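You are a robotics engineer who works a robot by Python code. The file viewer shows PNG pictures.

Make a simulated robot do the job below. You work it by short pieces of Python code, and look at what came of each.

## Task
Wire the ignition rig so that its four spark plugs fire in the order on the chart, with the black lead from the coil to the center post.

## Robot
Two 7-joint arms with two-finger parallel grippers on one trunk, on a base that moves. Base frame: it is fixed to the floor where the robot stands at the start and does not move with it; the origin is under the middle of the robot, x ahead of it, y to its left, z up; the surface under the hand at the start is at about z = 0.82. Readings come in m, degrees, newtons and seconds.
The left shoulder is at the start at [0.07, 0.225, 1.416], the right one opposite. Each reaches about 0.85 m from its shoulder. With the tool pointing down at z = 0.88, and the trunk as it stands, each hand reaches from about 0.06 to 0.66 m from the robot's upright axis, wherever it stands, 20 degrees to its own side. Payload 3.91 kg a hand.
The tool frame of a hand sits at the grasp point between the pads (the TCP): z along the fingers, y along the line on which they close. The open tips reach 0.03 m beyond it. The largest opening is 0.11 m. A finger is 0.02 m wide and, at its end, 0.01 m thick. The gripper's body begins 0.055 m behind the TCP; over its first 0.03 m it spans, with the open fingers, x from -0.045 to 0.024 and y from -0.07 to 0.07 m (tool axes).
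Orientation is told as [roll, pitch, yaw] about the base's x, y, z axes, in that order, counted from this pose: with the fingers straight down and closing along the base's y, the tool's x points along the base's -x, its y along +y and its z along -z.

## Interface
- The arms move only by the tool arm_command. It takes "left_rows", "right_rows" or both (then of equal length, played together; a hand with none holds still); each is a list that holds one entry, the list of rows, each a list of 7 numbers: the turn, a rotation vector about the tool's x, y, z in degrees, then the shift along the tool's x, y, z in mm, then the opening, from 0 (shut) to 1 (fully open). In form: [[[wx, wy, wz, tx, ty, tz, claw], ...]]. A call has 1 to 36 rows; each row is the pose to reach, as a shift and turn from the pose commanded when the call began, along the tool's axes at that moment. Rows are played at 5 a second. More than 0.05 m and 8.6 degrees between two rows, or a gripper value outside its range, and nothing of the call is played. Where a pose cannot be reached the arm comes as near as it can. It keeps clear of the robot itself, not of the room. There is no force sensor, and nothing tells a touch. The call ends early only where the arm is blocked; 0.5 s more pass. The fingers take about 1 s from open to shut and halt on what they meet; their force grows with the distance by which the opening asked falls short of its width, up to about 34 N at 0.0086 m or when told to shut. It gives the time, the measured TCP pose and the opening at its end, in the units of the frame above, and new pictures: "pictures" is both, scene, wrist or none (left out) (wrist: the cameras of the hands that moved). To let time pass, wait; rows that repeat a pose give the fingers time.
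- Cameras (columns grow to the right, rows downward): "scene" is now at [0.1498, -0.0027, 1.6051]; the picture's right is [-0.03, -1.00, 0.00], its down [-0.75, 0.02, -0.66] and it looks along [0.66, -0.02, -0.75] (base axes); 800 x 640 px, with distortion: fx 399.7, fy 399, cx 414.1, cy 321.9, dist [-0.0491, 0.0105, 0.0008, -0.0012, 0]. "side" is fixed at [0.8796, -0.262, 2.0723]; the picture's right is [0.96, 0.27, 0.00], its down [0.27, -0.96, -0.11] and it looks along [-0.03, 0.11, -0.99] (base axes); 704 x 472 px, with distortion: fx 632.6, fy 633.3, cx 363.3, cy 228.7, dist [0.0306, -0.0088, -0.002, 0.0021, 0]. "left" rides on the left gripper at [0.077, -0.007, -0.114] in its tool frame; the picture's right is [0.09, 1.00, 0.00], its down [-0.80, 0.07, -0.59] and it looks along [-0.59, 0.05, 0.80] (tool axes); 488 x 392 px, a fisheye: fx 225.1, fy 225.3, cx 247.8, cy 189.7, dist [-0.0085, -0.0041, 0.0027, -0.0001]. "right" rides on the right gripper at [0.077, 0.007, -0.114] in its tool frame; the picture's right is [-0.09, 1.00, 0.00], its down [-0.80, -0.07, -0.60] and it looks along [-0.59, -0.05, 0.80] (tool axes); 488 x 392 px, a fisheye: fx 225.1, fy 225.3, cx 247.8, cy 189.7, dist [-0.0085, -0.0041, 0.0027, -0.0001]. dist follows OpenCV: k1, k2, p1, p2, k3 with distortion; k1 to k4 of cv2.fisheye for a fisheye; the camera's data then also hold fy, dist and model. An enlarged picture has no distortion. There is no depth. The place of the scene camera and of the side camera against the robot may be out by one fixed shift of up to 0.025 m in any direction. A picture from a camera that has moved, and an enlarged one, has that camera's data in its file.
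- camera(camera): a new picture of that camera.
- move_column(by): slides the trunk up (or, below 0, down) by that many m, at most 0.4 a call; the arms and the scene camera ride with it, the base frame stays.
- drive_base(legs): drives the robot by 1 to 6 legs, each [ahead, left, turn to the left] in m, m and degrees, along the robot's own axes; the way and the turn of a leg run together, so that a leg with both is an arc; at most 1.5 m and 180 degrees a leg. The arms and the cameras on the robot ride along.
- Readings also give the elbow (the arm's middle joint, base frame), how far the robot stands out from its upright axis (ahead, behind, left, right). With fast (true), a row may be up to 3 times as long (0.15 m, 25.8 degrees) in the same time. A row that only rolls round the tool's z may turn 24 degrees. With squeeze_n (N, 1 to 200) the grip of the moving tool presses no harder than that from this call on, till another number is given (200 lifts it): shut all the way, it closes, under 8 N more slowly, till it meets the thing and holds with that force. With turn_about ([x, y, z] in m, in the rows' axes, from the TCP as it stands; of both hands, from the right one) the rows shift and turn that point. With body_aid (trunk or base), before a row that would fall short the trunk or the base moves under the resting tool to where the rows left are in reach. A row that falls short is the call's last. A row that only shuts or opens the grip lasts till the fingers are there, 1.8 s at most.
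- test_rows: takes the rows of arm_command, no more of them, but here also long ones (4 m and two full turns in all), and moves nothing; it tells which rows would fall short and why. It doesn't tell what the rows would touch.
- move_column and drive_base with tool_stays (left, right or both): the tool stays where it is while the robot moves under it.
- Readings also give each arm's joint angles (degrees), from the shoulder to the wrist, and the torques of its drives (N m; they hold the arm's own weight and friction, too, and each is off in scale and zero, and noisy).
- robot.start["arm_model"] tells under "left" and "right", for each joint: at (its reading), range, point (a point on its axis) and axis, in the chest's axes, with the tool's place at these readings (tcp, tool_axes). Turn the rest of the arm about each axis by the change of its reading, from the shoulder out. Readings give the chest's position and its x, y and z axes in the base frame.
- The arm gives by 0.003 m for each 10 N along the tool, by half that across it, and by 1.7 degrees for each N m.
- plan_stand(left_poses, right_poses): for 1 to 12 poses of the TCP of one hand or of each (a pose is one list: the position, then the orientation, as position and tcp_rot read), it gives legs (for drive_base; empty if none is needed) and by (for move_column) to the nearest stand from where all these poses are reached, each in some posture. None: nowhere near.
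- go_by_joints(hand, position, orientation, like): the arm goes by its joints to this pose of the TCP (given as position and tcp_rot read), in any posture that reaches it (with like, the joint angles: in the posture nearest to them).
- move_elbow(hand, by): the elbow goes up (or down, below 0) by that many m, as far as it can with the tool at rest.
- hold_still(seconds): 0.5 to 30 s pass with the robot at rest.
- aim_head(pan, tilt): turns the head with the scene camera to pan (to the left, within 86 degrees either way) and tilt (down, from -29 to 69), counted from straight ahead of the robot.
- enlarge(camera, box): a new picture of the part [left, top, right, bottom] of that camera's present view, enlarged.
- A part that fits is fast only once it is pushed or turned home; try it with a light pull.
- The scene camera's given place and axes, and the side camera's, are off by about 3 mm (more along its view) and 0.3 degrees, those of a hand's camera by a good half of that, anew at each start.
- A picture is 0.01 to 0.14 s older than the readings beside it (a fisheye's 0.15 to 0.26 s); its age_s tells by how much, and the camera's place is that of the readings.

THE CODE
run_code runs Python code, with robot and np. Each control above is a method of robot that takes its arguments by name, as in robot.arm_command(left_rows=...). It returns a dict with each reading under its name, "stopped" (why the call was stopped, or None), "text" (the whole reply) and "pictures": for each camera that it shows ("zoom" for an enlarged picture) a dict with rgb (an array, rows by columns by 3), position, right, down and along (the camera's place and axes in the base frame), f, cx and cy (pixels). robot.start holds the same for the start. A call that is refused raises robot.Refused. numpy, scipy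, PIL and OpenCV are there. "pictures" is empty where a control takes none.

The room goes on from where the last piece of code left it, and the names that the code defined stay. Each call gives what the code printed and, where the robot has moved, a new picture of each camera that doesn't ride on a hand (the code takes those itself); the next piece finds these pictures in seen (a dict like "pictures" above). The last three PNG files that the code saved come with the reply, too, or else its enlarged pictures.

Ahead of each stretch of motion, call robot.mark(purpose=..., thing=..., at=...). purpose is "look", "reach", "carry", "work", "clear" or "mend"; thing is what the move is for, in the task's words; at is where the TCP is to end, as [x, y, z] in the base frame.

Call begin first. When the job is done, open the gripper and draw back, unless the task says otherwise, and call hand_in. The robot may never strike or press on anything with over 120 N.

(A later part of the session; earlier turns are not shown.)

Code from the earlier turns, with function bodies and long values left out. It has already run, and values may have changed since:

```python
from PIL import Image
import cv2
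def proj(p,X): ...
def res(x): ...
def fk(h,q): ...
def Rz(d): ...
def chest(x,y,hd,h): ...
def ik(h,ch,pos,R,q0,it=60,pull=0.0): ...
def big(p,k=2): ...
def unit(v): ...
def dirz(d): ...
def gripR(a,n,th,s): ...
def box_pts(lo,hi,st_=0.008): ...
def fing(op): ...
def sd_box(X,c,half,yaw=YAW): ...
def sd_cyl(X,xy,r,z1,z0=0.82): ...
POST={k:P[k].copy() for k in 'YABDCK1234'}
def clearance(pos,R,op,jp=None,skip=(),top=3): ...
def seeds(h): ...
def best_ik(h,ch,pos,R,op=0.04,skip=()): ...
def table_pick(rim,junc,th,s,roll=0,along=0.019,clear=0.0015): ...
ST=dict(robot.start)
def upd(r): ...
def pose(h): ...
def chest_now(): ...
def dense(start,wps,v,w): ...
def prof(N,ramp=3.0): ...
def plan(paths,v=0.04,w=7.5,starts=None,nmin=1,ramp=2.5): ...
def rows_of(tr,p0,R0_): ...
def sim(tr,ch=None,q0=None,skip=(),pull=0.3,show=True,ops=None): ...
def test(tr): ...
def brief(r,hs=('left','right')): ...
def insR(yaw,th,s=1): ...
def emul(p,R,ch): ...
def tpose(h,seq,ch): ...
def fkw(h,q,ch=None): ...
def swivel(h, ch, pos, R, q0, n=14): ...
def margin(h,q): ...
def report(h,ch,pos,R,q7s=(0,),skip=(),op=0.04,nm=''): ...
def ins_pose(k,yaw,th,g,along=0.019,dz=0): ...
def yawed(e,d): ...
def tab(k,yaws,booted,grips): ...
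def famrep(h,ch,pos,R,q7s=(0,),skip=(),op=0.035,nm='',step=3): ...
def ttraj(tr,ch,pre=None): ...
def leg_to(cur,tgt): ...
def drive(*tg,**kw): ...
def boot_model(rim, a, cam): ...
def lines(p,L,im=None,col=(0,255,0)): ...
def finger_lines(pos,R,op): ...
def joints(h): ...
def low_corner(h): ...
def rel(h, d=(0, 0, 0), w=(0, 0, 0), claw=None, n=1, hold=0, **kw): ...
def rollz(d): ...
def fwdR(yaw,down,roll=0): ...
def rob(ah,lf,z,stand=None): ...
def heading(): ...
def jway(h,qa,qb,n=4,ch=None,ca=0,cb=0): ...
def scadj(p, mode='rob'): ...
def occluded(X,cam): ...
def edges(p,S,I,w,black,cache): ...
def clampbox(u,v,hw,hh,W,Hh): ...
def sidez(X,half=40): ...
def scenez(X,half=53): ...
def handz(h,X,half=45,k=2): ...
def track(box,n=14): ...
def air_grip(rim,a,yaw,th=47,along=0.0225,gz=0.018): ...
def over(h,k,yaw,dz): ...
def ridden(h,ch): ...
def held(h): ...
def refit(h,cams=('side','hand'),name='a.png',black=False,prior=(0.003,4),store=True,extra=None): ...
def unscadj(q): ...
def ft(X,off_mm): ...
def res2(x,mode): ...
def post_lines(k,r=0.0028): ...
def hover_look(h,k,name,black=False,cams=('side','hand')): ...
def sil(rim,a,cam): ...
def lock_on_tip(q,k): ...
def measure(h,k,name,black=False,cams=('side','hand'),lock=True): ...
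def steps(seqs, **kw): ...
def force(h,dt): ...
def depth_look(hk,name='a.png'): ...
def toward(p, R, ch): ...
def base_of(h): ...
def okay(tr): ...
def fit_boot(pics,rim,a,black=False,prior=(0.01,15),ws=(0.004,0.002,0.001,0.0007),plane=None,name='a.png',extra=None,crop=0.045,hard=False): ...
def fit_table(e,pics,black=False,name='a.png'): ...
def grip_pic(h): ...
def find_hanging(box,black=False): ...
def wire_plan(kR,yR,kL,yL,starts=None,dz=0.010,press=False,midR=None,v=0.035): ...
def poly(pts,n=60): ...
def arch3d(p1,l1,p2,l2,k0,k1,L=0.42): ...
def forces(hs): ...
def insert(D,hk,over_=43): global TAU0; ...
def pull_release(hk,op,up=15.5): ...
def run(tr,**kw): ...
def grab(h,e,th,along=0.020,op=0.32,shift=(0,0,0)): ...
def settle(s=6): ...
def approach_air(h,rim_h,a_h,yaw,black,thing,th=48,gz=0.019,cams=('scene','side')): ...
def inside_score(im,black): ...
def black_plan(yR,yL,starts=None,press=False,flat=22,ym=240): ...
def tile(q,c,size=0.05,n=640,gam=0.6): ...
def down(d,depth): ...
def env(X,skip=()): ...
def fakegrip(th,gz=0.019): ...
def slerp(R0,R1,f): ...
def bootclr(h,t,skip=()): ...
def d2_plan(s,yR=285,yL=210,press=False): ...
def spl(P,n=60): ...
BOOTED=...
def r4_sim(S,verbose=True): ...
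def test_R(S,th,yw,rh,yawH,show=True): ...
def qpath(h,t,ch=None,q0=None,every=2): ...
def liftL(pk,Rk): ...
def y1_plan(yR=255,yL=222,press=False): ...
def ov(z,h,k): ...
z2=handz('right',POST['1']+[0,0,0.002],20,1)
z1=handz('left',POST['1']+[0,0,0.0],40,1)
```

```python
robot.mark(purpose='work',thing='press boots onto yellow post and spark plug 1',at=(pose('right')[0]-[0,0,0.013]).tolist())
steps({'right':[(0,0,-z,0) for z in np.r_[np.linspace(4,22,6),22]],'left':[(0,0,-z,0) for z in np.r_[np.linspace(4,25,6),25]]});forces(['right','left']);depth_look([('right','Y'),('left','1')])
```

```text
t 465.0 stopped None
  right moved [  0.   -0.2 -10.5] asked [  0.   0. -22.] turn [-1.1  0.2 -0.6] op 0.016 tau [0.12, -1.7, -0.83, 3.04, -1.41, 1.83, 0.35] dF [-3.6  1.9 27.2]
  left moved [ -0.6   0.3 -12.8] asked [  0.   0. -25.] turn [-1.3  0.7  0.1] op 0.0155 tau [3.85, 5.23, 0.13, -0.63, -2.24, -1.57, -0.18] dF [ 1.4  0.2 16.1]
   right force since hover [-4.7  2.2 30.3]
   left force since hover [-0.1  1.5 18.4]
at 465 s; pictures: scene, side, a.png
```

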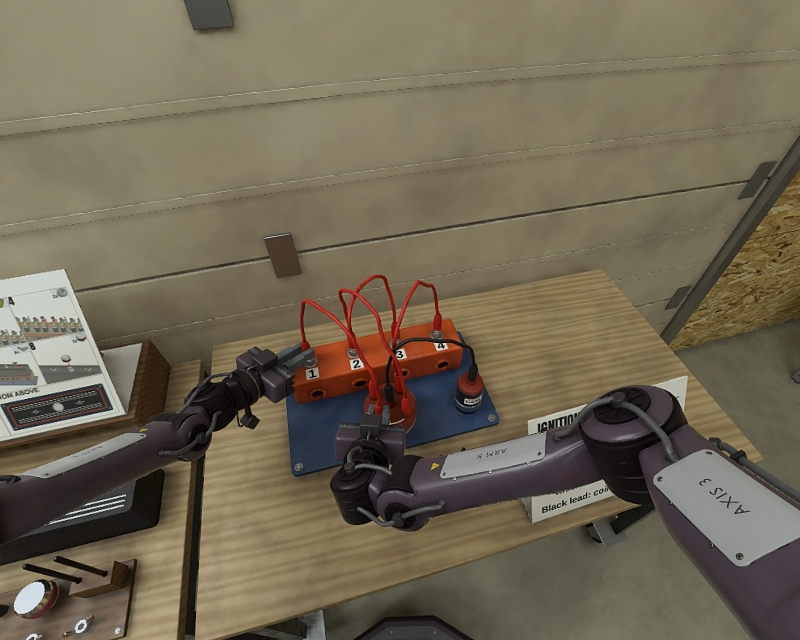

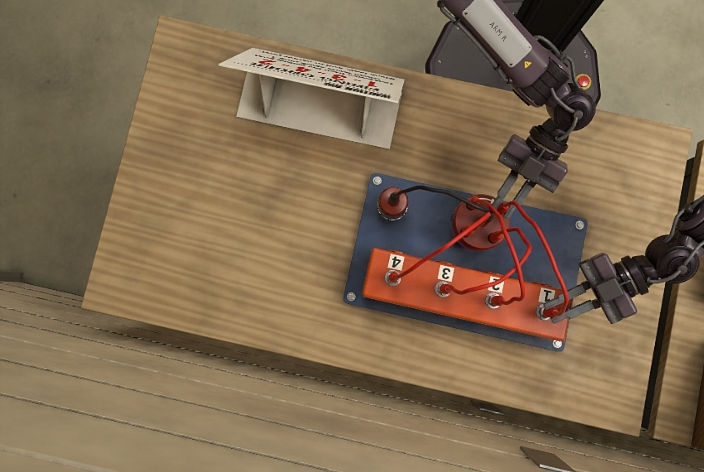

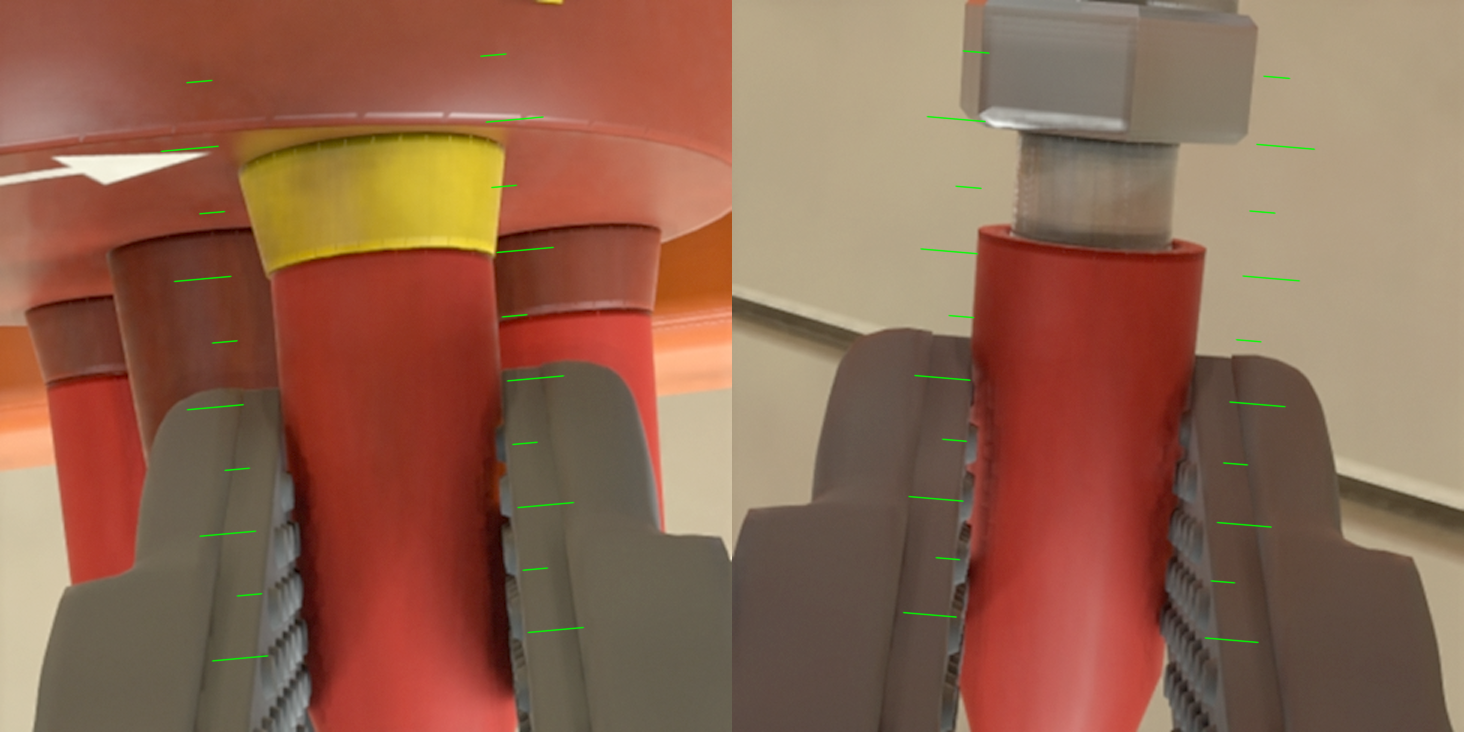

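```python
robot.mark(purpose='work',thing='light pull on the seated boots',at=pose('right')[0].tolist())
z0={h:pose(h)[0][2] for h in('right','left')}
steps({'right':[(0,0,z,0) for z in(5,10,14,16)],'left':[(0,0,z,0) for z in(6,12,16,18.5)]});forces(['right','left']);depth_look([('right','Y'),('left','1')],'b.png')
rise={h:(pose(h)[0][2]-z0[h])*1000 for h in z0};print(rise)
```

```text
t 466.1 stopped None
  right moved [-0.7 -0.4  1. ] asked [ 0  0 16] turn [1.8 0.  0.6] op 0.016 tau [16.16, -4.42, 9.25, 4.07, 2.16, -0.64, 0.17] dF [  3.8  -0.5 -36.1]
  left moved [0.8 0.3 0.1] asked [ 0.   0.  18.5] turn [ 1.8 -1.2  0.1] op 0.0155 tau [17.98, 5.26, 8.62, 2.46, 2.99, 0.07, -0.14] dF [ -0.1   1.9 -21.3]
   right force since hover [-0.9  0.4 -6.6]
   left force since hover [-0.3  2.9 -3.2]
{'right': np.float64(1.0000000000000009), 'left': np.float64(0.09999999999998899)}
at 466 s; pictures: scene, side, b.png
```

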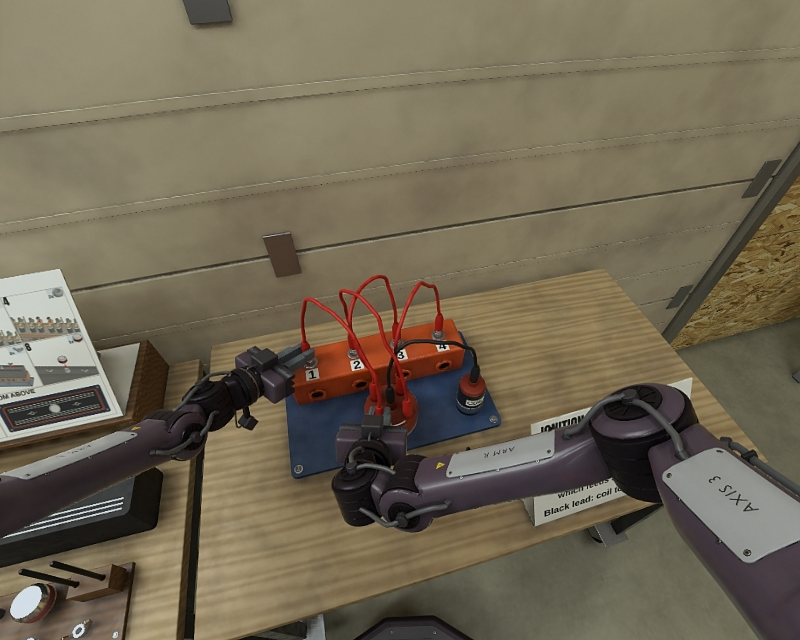

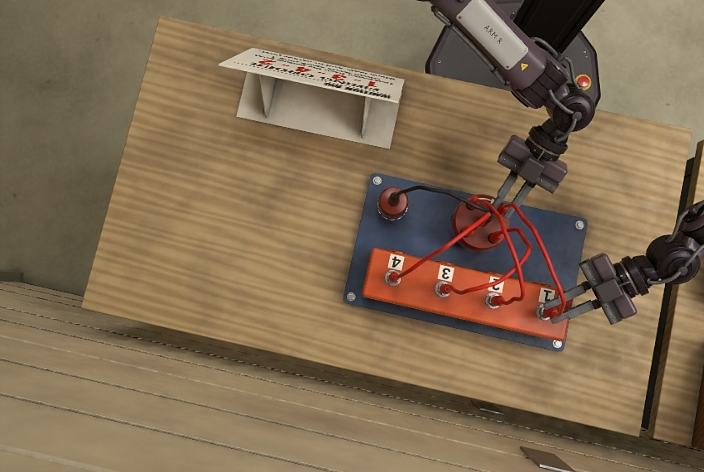

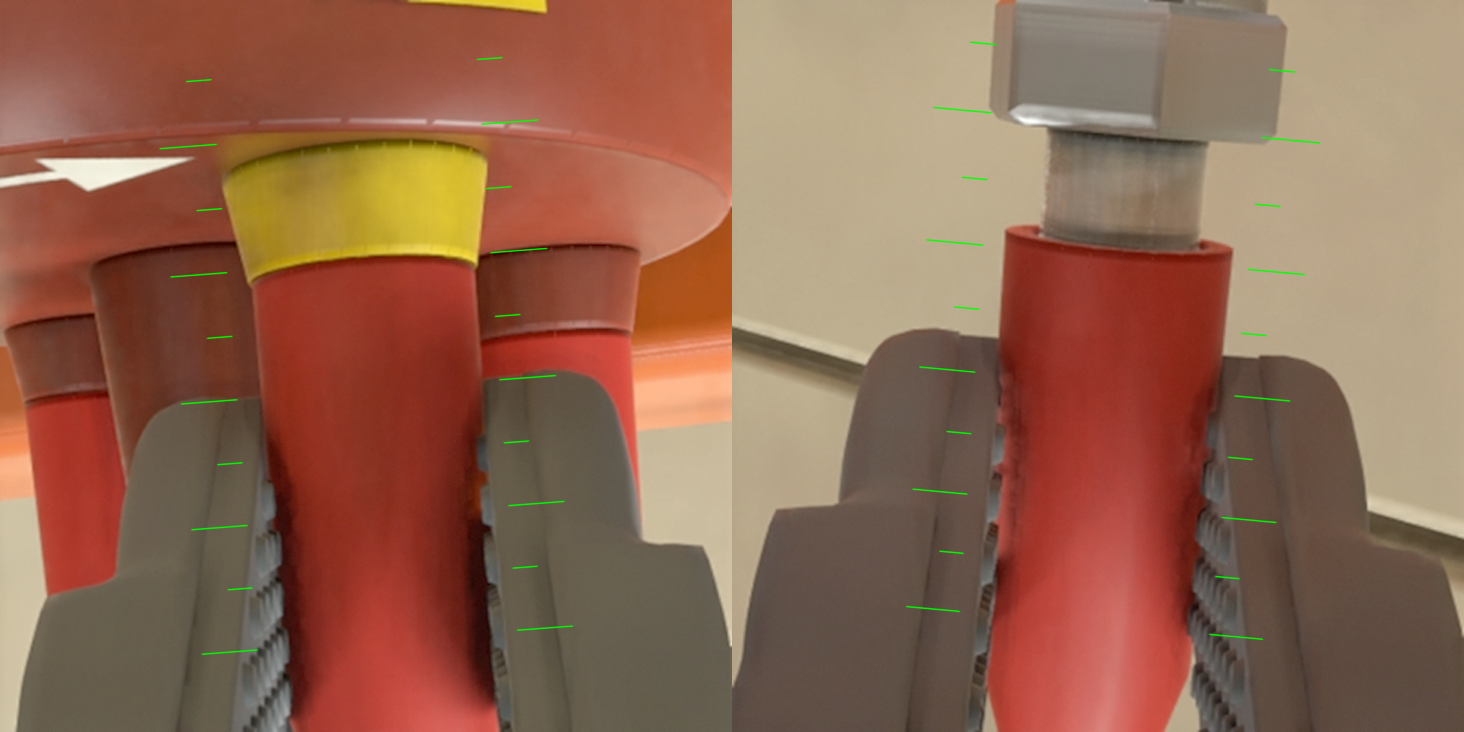

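```python
robot.mark(purpose='clear',thing='seated boots',at=pose('right')[0].tolist())
steps({'right':[(0,0,-4.5,0),(0,0,-4.5,0.235)],'left':[(0,0,-4.5,0),(0,0,-4.5,0.32)]});BOOTED|={'Y','1'}
def crop_at(cam,X,span=0.05,size=360):
    q=sidez(X) if cam=='side' else scenez(X) if cam=='scene' else handz(cam,X,33,1)
    mm=np.linalg.norm(X-q['position'])/q['f'];cc=proj(q,X)[0]
    e=np.linalg.norm(proj(q,X+[0,0,0.005])[0]-cc)/0.005 if cam in('left','right') else 1/mm
    kk=size/(span*e);M=np.array([[kk,0,size/2-kk*cc[0]],[0,kk,size/2-kk*cc[1]]])
    im=cv2.warpAffine(q['rgb'],M,(size,size),flags=cv2.INTER_CUBIC)
    return np.ascontiguousarray(im[::-1,::-1]) if cam in('left','right') else im
def sheet(items,name,cols=4):
    T=[]
    for cam,k in items:
        try: im=crop_at(cam,POST[k]-[0,0,0.030])
        except Exception as ex: im=np.zeros((360,360,3),np.uint8);print(cam,k,ex)
        cv2.putText(im,f'{k} {cam}',(6,24),cv2.FONT_HERSHEY_SIMPLEX,0.8,(0,255,0),2);T.append(im)
    while len(T)%cols: T.append(np.zeros_like(T[0]))
    Image.fromarray(np.vstack([np.hstack(T[i:i+cols]) for i in range(0,len(T),cols)])).save(name)
sheet([('right',k) for k in 'YABCDK12']+[('left',k) for k in 'YABC1234'],'a.png')
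```

```text
t 467.2 stopped None
  right moved [-0.5  0.5 -2. ] asked [ 0.   0.  -4.5] turn [-0.2  0.  -0. ] op 0.0258 tau [12.69, -3.69, 6.57, 3.4, 1.33, -0.2, 0.24] dF [-0.7  1.   9.1]
  left moved [-0.8 -2.1 -1.7] asked [ 0.   0.  -4.5] turn [-0.4  0.2 -0.1] op 0.0355 tau [13.18, 4.96, 6.47, 2.74, 1.89, 0.32, -0.13] dF [-0.8 -5.1  3. ]
at 467 s; pictures: scene, side, a.png
```

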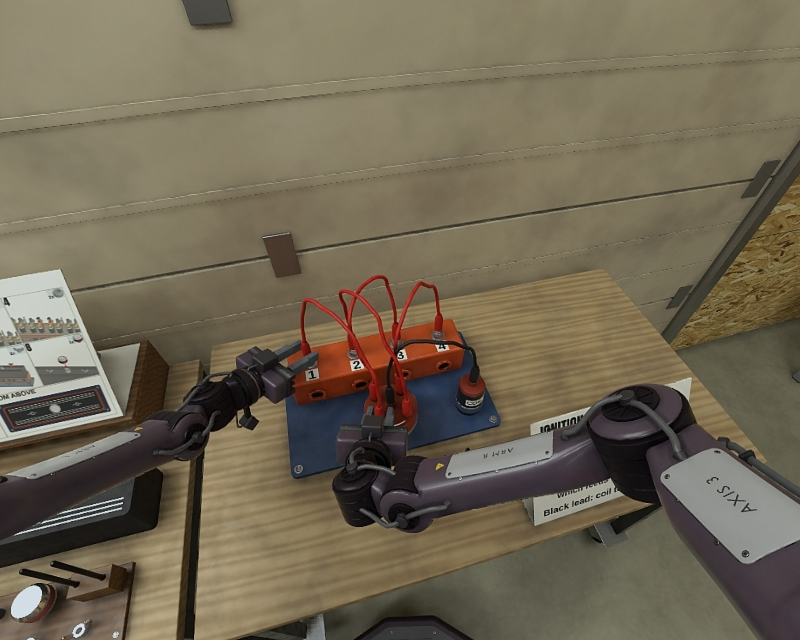

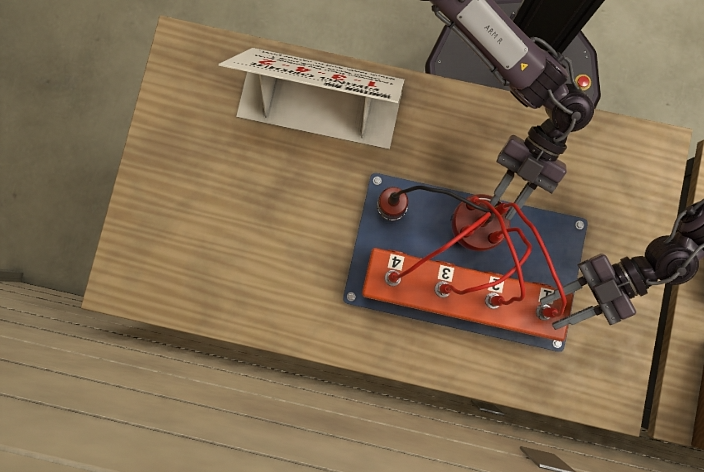

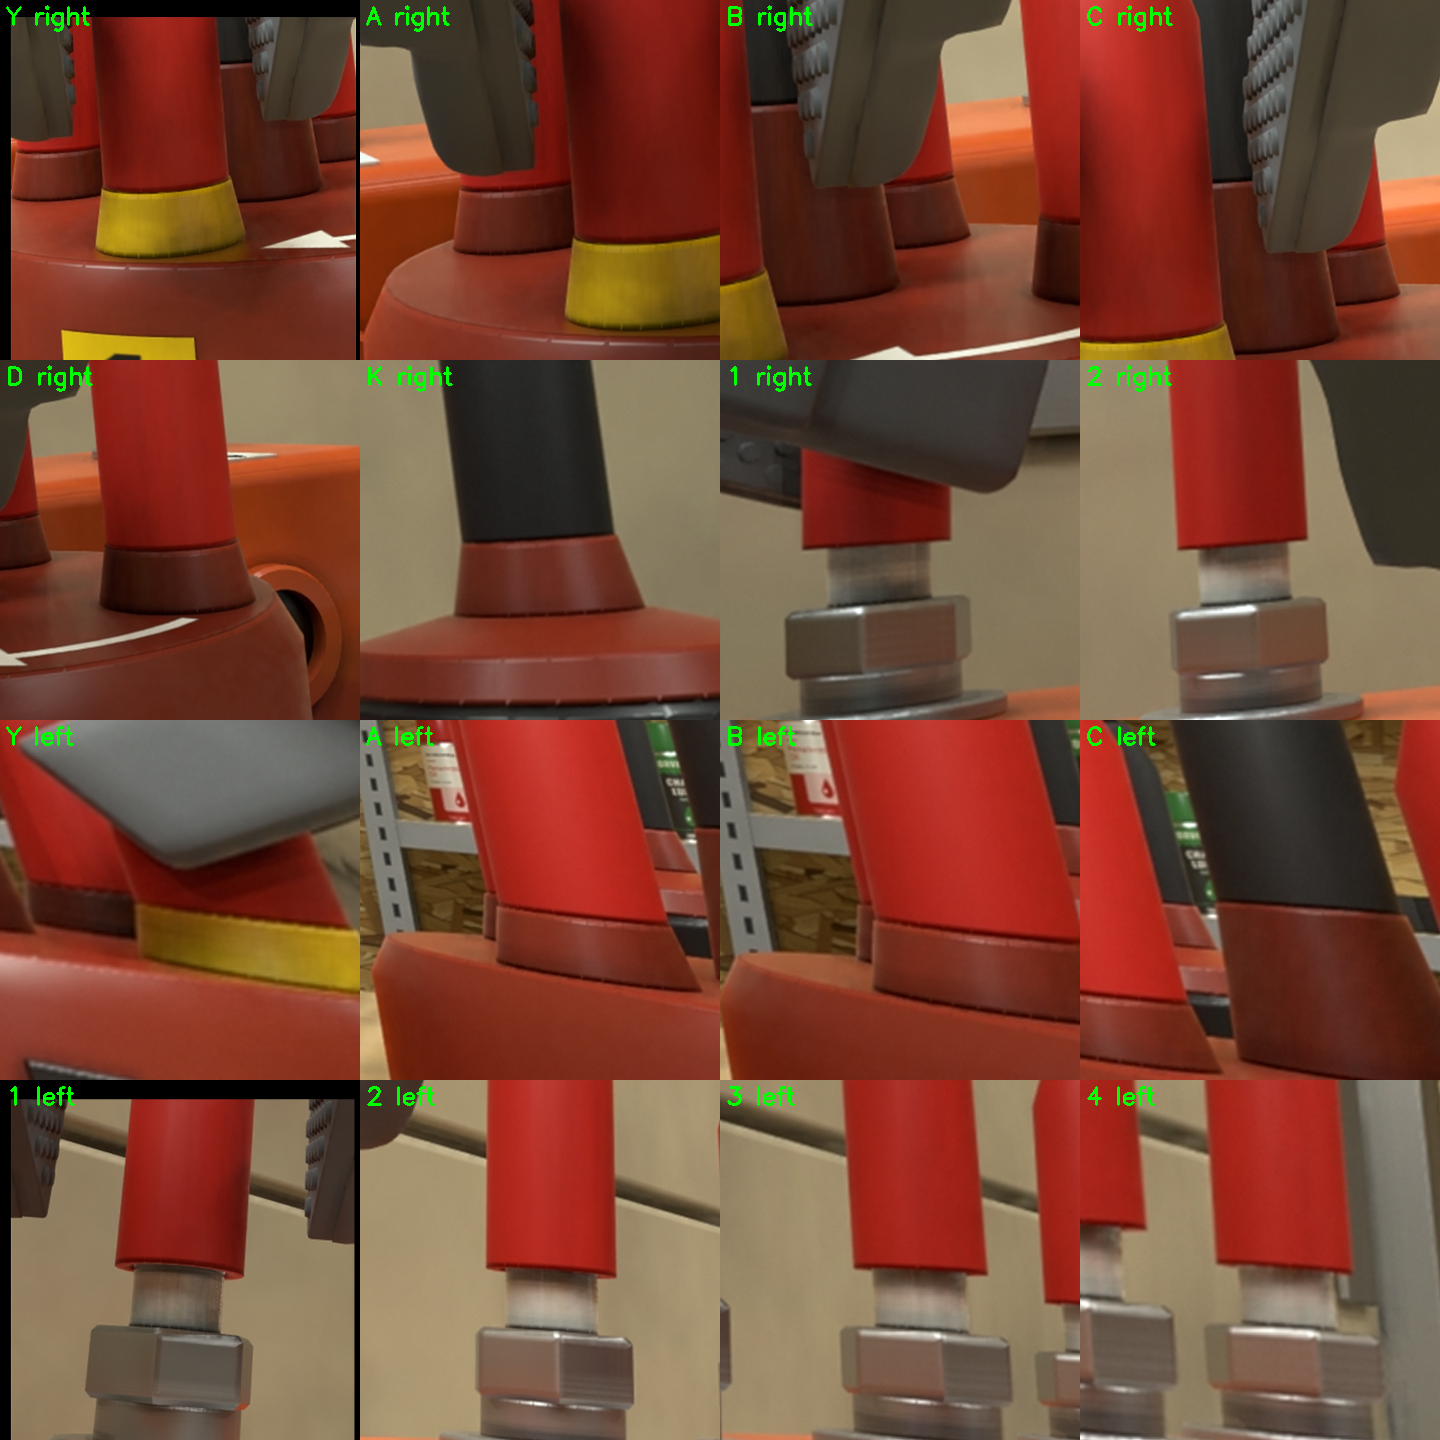

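```python
pl,Rl=pose('left');pr,Rr=pose('right')
wL=[(pl-Rl[:,2]*0.05,Rl,0.34),(pl-Rl[:,2]*0.10+[0,0.01,0.04],Rl,0.7),(np.array([1.32,-0.06,1.12]),insR(238,25),1.0)]
wR=[(pr-Rr[:,2]*0.05,Rr,0.25),(pr-Rr[:,2]*0.085+[-0.015,0.005,0.02],slerp(Rr,insR(280,35),0.25),0.6),(np.array([0.99,0.085,1.14]),insR(285,35),1.0)]
tr=plan({'left':wL,'right':wR},v=0.03);sim(tr,skip=('Y','1'),pull=0.05);qpath('right',tr['right'],every=2)
print(np.round([np.r_[a[0]-pl,b[0]-pr,a[2],b[2]] for a,b in zip(tr['left'],tr['right'])][:7],3));okay(tr)
```

```text
left 12 rows err 0.0 limit margin 24 q [ 41.  90. -83. 120.  15. -10.  73.] elbow [1.62 0.3  1.4 ] [(('fing', 'block'), (0.031, 0)), (('body', 'block'), (0.048, 0)), (('fing', 'p2'), (0.068, 0)), (('cam', 'bench2'), (0.072, 5))]
right 12 rows err 0.0 limit margin 7 q [  84.   53. -122.  137.    3.  -58.   92.] elbow [0.62 0.31 1.38] [(('fing', 'cap'), (0.014, 0)), (('fing', 'pC'), (0.017, 0)), (('fing', 'pD'), (0.02, 0)), (('fing', 'archD2'), (0.048, 2))]
between arms 0.147 0
0 [ 1.074 -0.014  0.947] [  56.    7. -118.   79.   16.  -77.  105.] [0.82 0.22 1.24] 0.0
2 [1.083 0.021 0.97 ] [  58.    7. -121.   88.   18.  -84.  105.] [0.82 0.21 1.25] 0.0
4 [1.075 0.057 1.011] [  67.   13. -126.  104.   19.  -86.  105.] [0.79 0.2  1.28] 0.0
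6 [1.054 0.074 1.059] [  76.   22. -129.  119.   17.  -81.  103.] [0.74 0.21 1.33] 0.0
8 [1.022 0.083 1.104] [  85.   35. -130.  130.   14.  -71.   98.] [0.68 0.24 1.38] 0.0
10 [0.994 0.085 1.136] [  86.   51. -124.  137.    5.  -60.   93.] [0.63 0.3  1.39] 0.0
11 [0.99  0.085 1.14 ] [  84.   53. -122.  137.    3.  -58.   92.] [0.62 0.31 1.38] 0.0
[[ 0.004  0.003  0.001  0.002  0.005  0.002  0.322  0.237]
 [ 0.015  0.013  0.004  0.007  0.019  0.01   0.328  0.241]
 [ 0.031  0.027  0.012  0.011  0.04   0.025  0.337  0.249]
 [ 0.046  0.043  0.026  0.009  0.06   0.044  0.429  0.42 ]
 [ 0.057  0.056  0.043  0.003  0.076  0.066  0.542  0.605]
 [ 0.067  0.068  0.063 -0.006  0.085  0.091  0.652  0.684]
 [ 0.077  0.08   0.082 -0.018  0.092  0.114  0.741  0.759]]
every row is in reach
at 467 s; pictures: scene, side
```

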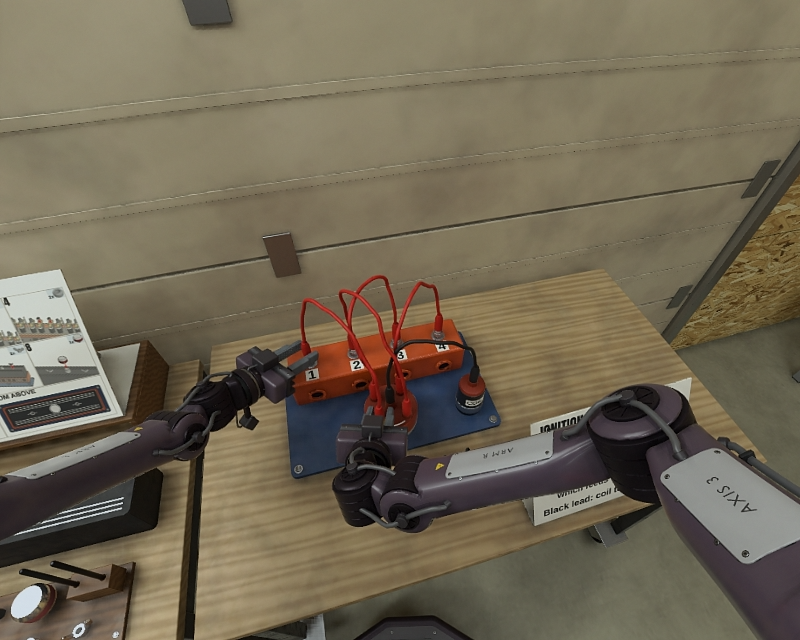

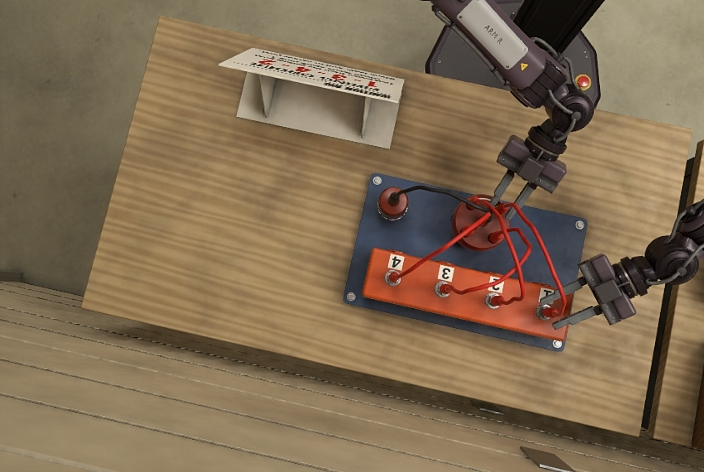

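```python
wR[-1]=(np.array([0.995,0.09,1.11]),insR(285,38),1.0)
tr=plan({'left':wL,'right':wR},v=0.03);sim(tr,skip=('Y','1'),pull=0.05)
if okay(tr):
    robot.mark(purpose='clear',thing='wired ignition rig',at=tr['right'][-1][0].tolist());run(tr)
    print(ST['left_opening'],ST['right_opening'])
    p1=robot.enlarge(camera='scene',box=[275,255,515,447])['pictures']['zoom'];Image.fromarray(p1['rgb']).save('a.png')
    p2=robot.enlarge(camera='side',box=[340,165,610,346])['pictures']['zoom'];Image.fromarray(p2['rgb']).save('b.png')
    Image.fromarray(np.hstack([robot.camera(camera=h)['pictures'][h]['rgb'][::-1,::-1] for h in('left','right')])).resize((1464,588)).save('c.png')
```

```text
left 11 rows err 0.0 limit margin 24 q [ 42.  90. -84. 120.  15. -10.  73.] elbow [1.62 0.3  1.4 ] [(('fing', 'block'), (0.031, 0)), (('body', 'block'), (0.049, 0)), (('fing', 'p2'), (0.069, 0)), (('cam', 'bench2'), (0.071, 5))]
right 11 rows err 0.0 limit margin 10 q [  80.   51. -122.  134.    3.  -59.   91.] elbow [0.63 0.3  1.37] [(('fing', 'cap'), (0.014, 0)), (('fing', 'pC'), (0.017, 0)), (('fing', 'pD'), (0.02, 0)), (('fing', 'archD2'), (0.049, 2))]
between arms 0.147 0
every row is in reach
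t 469.9 stopped: None
  left [1.3211, -0.0592, 1.1194] [-0.4, -65.0, -121.2] op 0.1081 q [43.4, 90.0, -86.1, 120.6, 15.8, -10.5, 72.6] elb [1.6183, 0.3053, 1.4032]
  right [0.9945, 0.0911, 1.1104] [0.5, -52.2, -75.5] op 0.1083 q [86.8, 47.6, -128.7, 134.7, 5.0, -58.9, 95.2] elb [0.6354, 0.2868, 1.3911]
  err left [ 1.1  0.8 -0.6] mm [0.09 0.14 0.44]
  err right [-0.5  1.1  0.4] mm [-0.12 -0.35 -0.11]
0.1081 0.1083
at 470 s; pictures: scene, side, a.png, b.png, c.png
```

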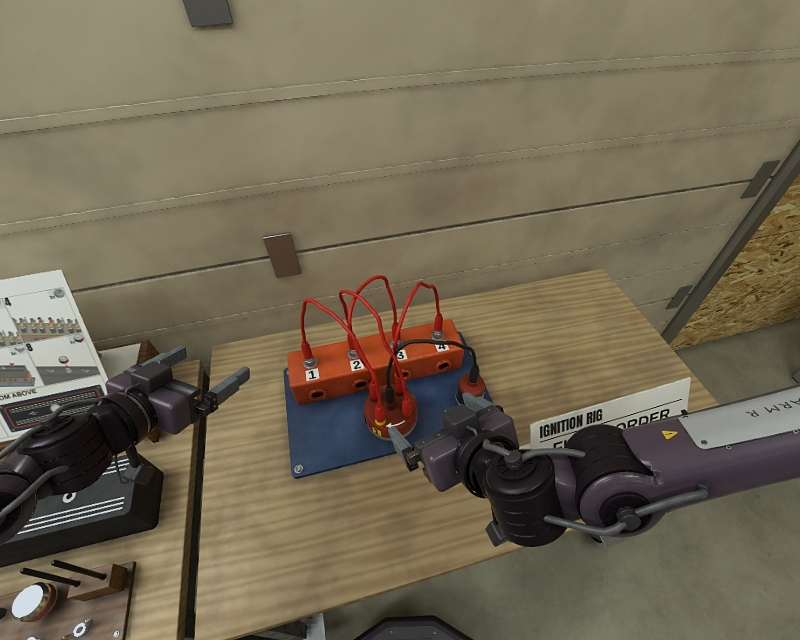

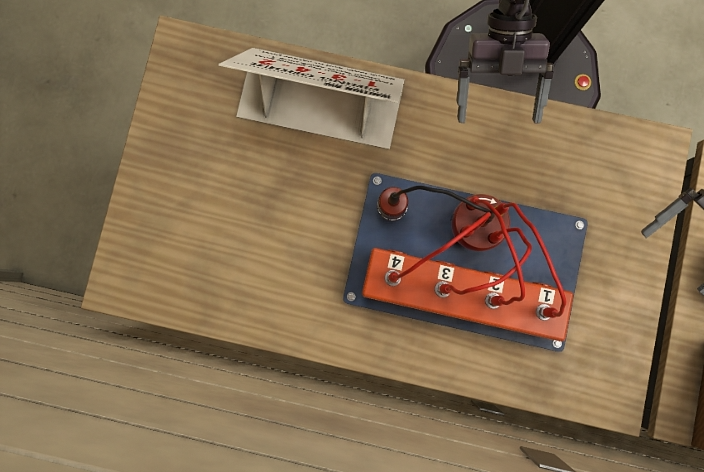

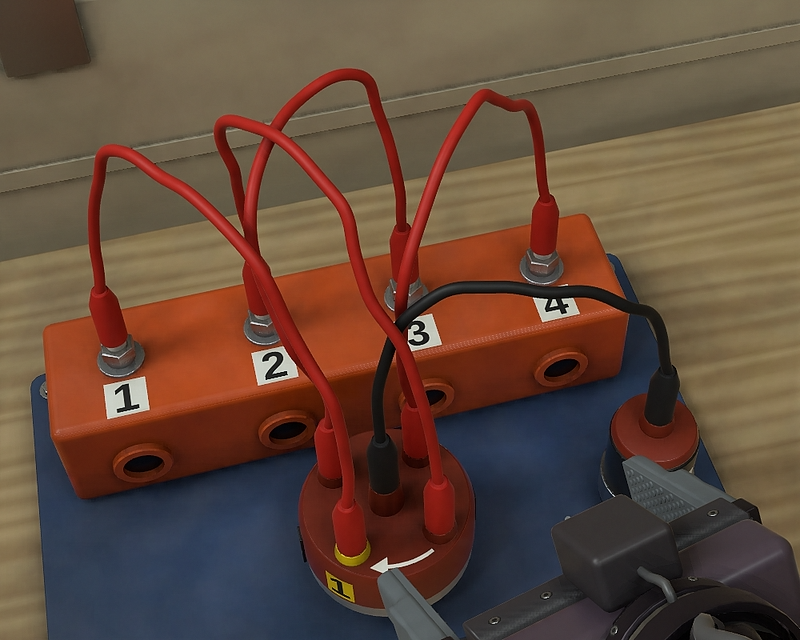

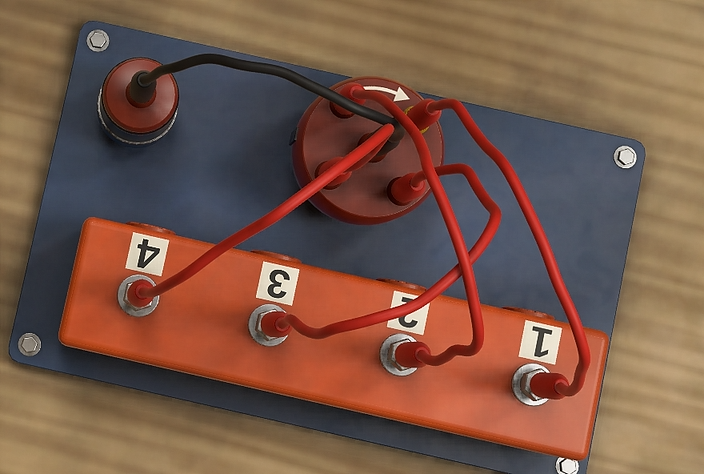

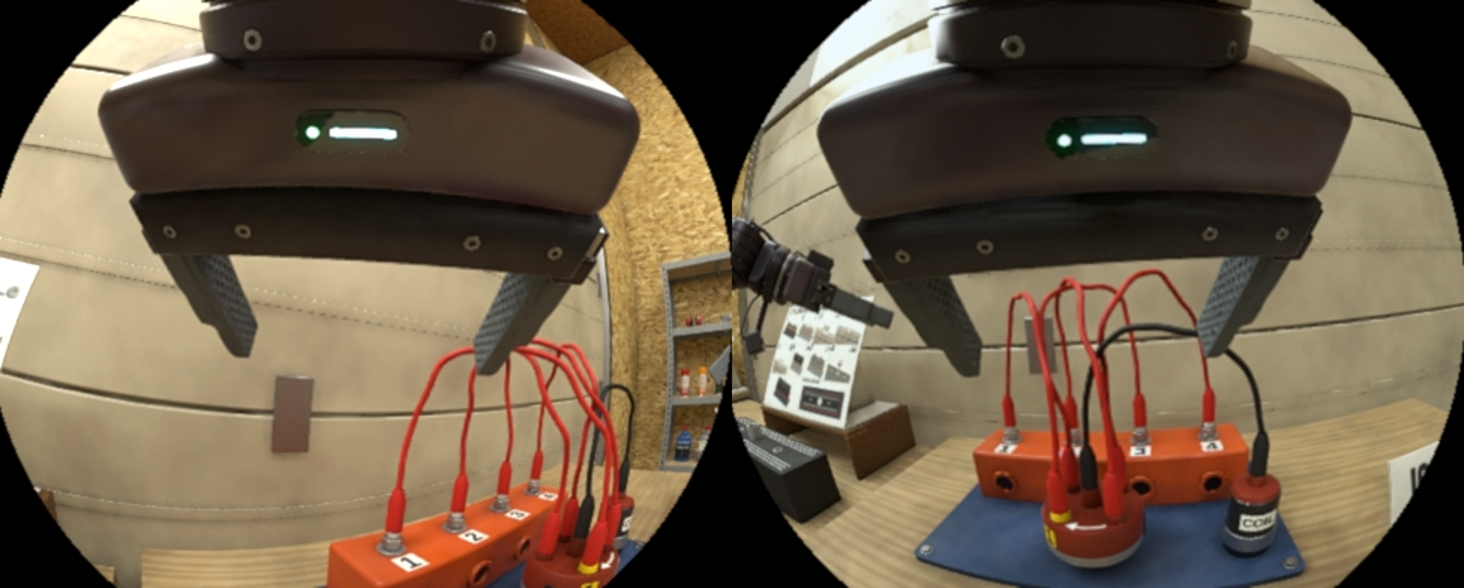

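```python
s0=robot.start['pictures']['side']['rgb'];s1=robot.camera(camera='side')['pictures']['side']['rgb']
Image.fromarray(np.hstack([s0,s1])).save('a.png')
g=lambda im:cv2.cvtColor(im[45:150,215:410],cv2.COLOR_RGB2GRAY).astype(np.float32)
print('chart shift px',cv2.phaseCorrelate(g(s0),g(s1)))
sheet([('right',k) for k in 'YDCK']+[('left',k) for k in '1234']+[('scene',k) for k in 'ABCK'],'b.png')
```

```text
chart shift px ((-0.03326702853894403, 0.0037798069835019987), 0.9050606447016751)
at 470 s; pictures: a.png, b.png
```

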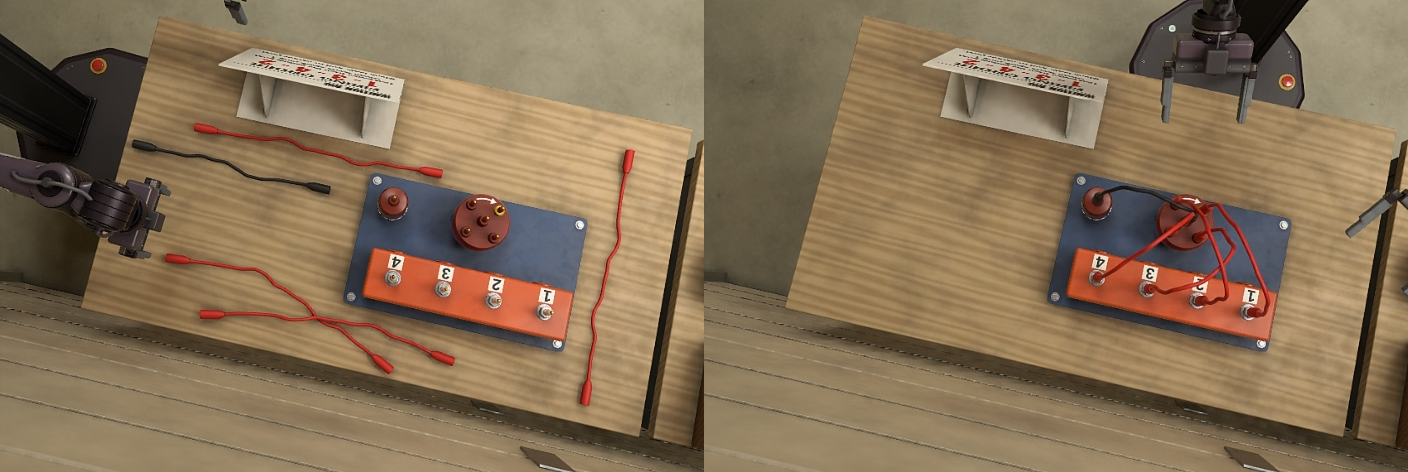

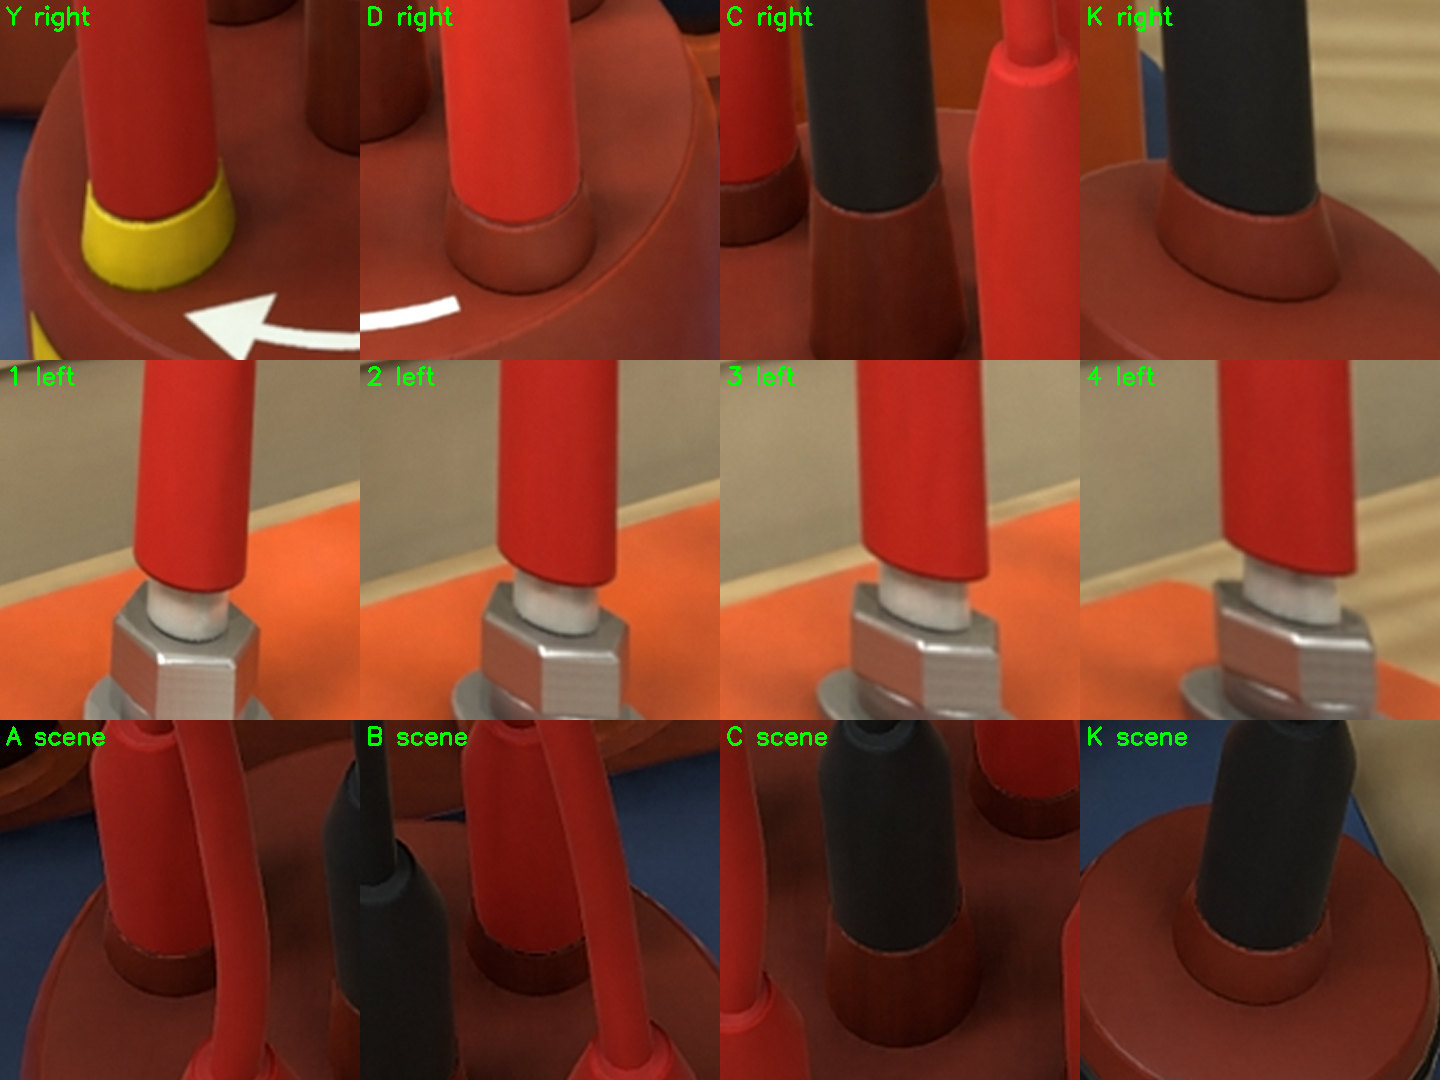

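Request:
hand_in()

```text
Handed in.
```

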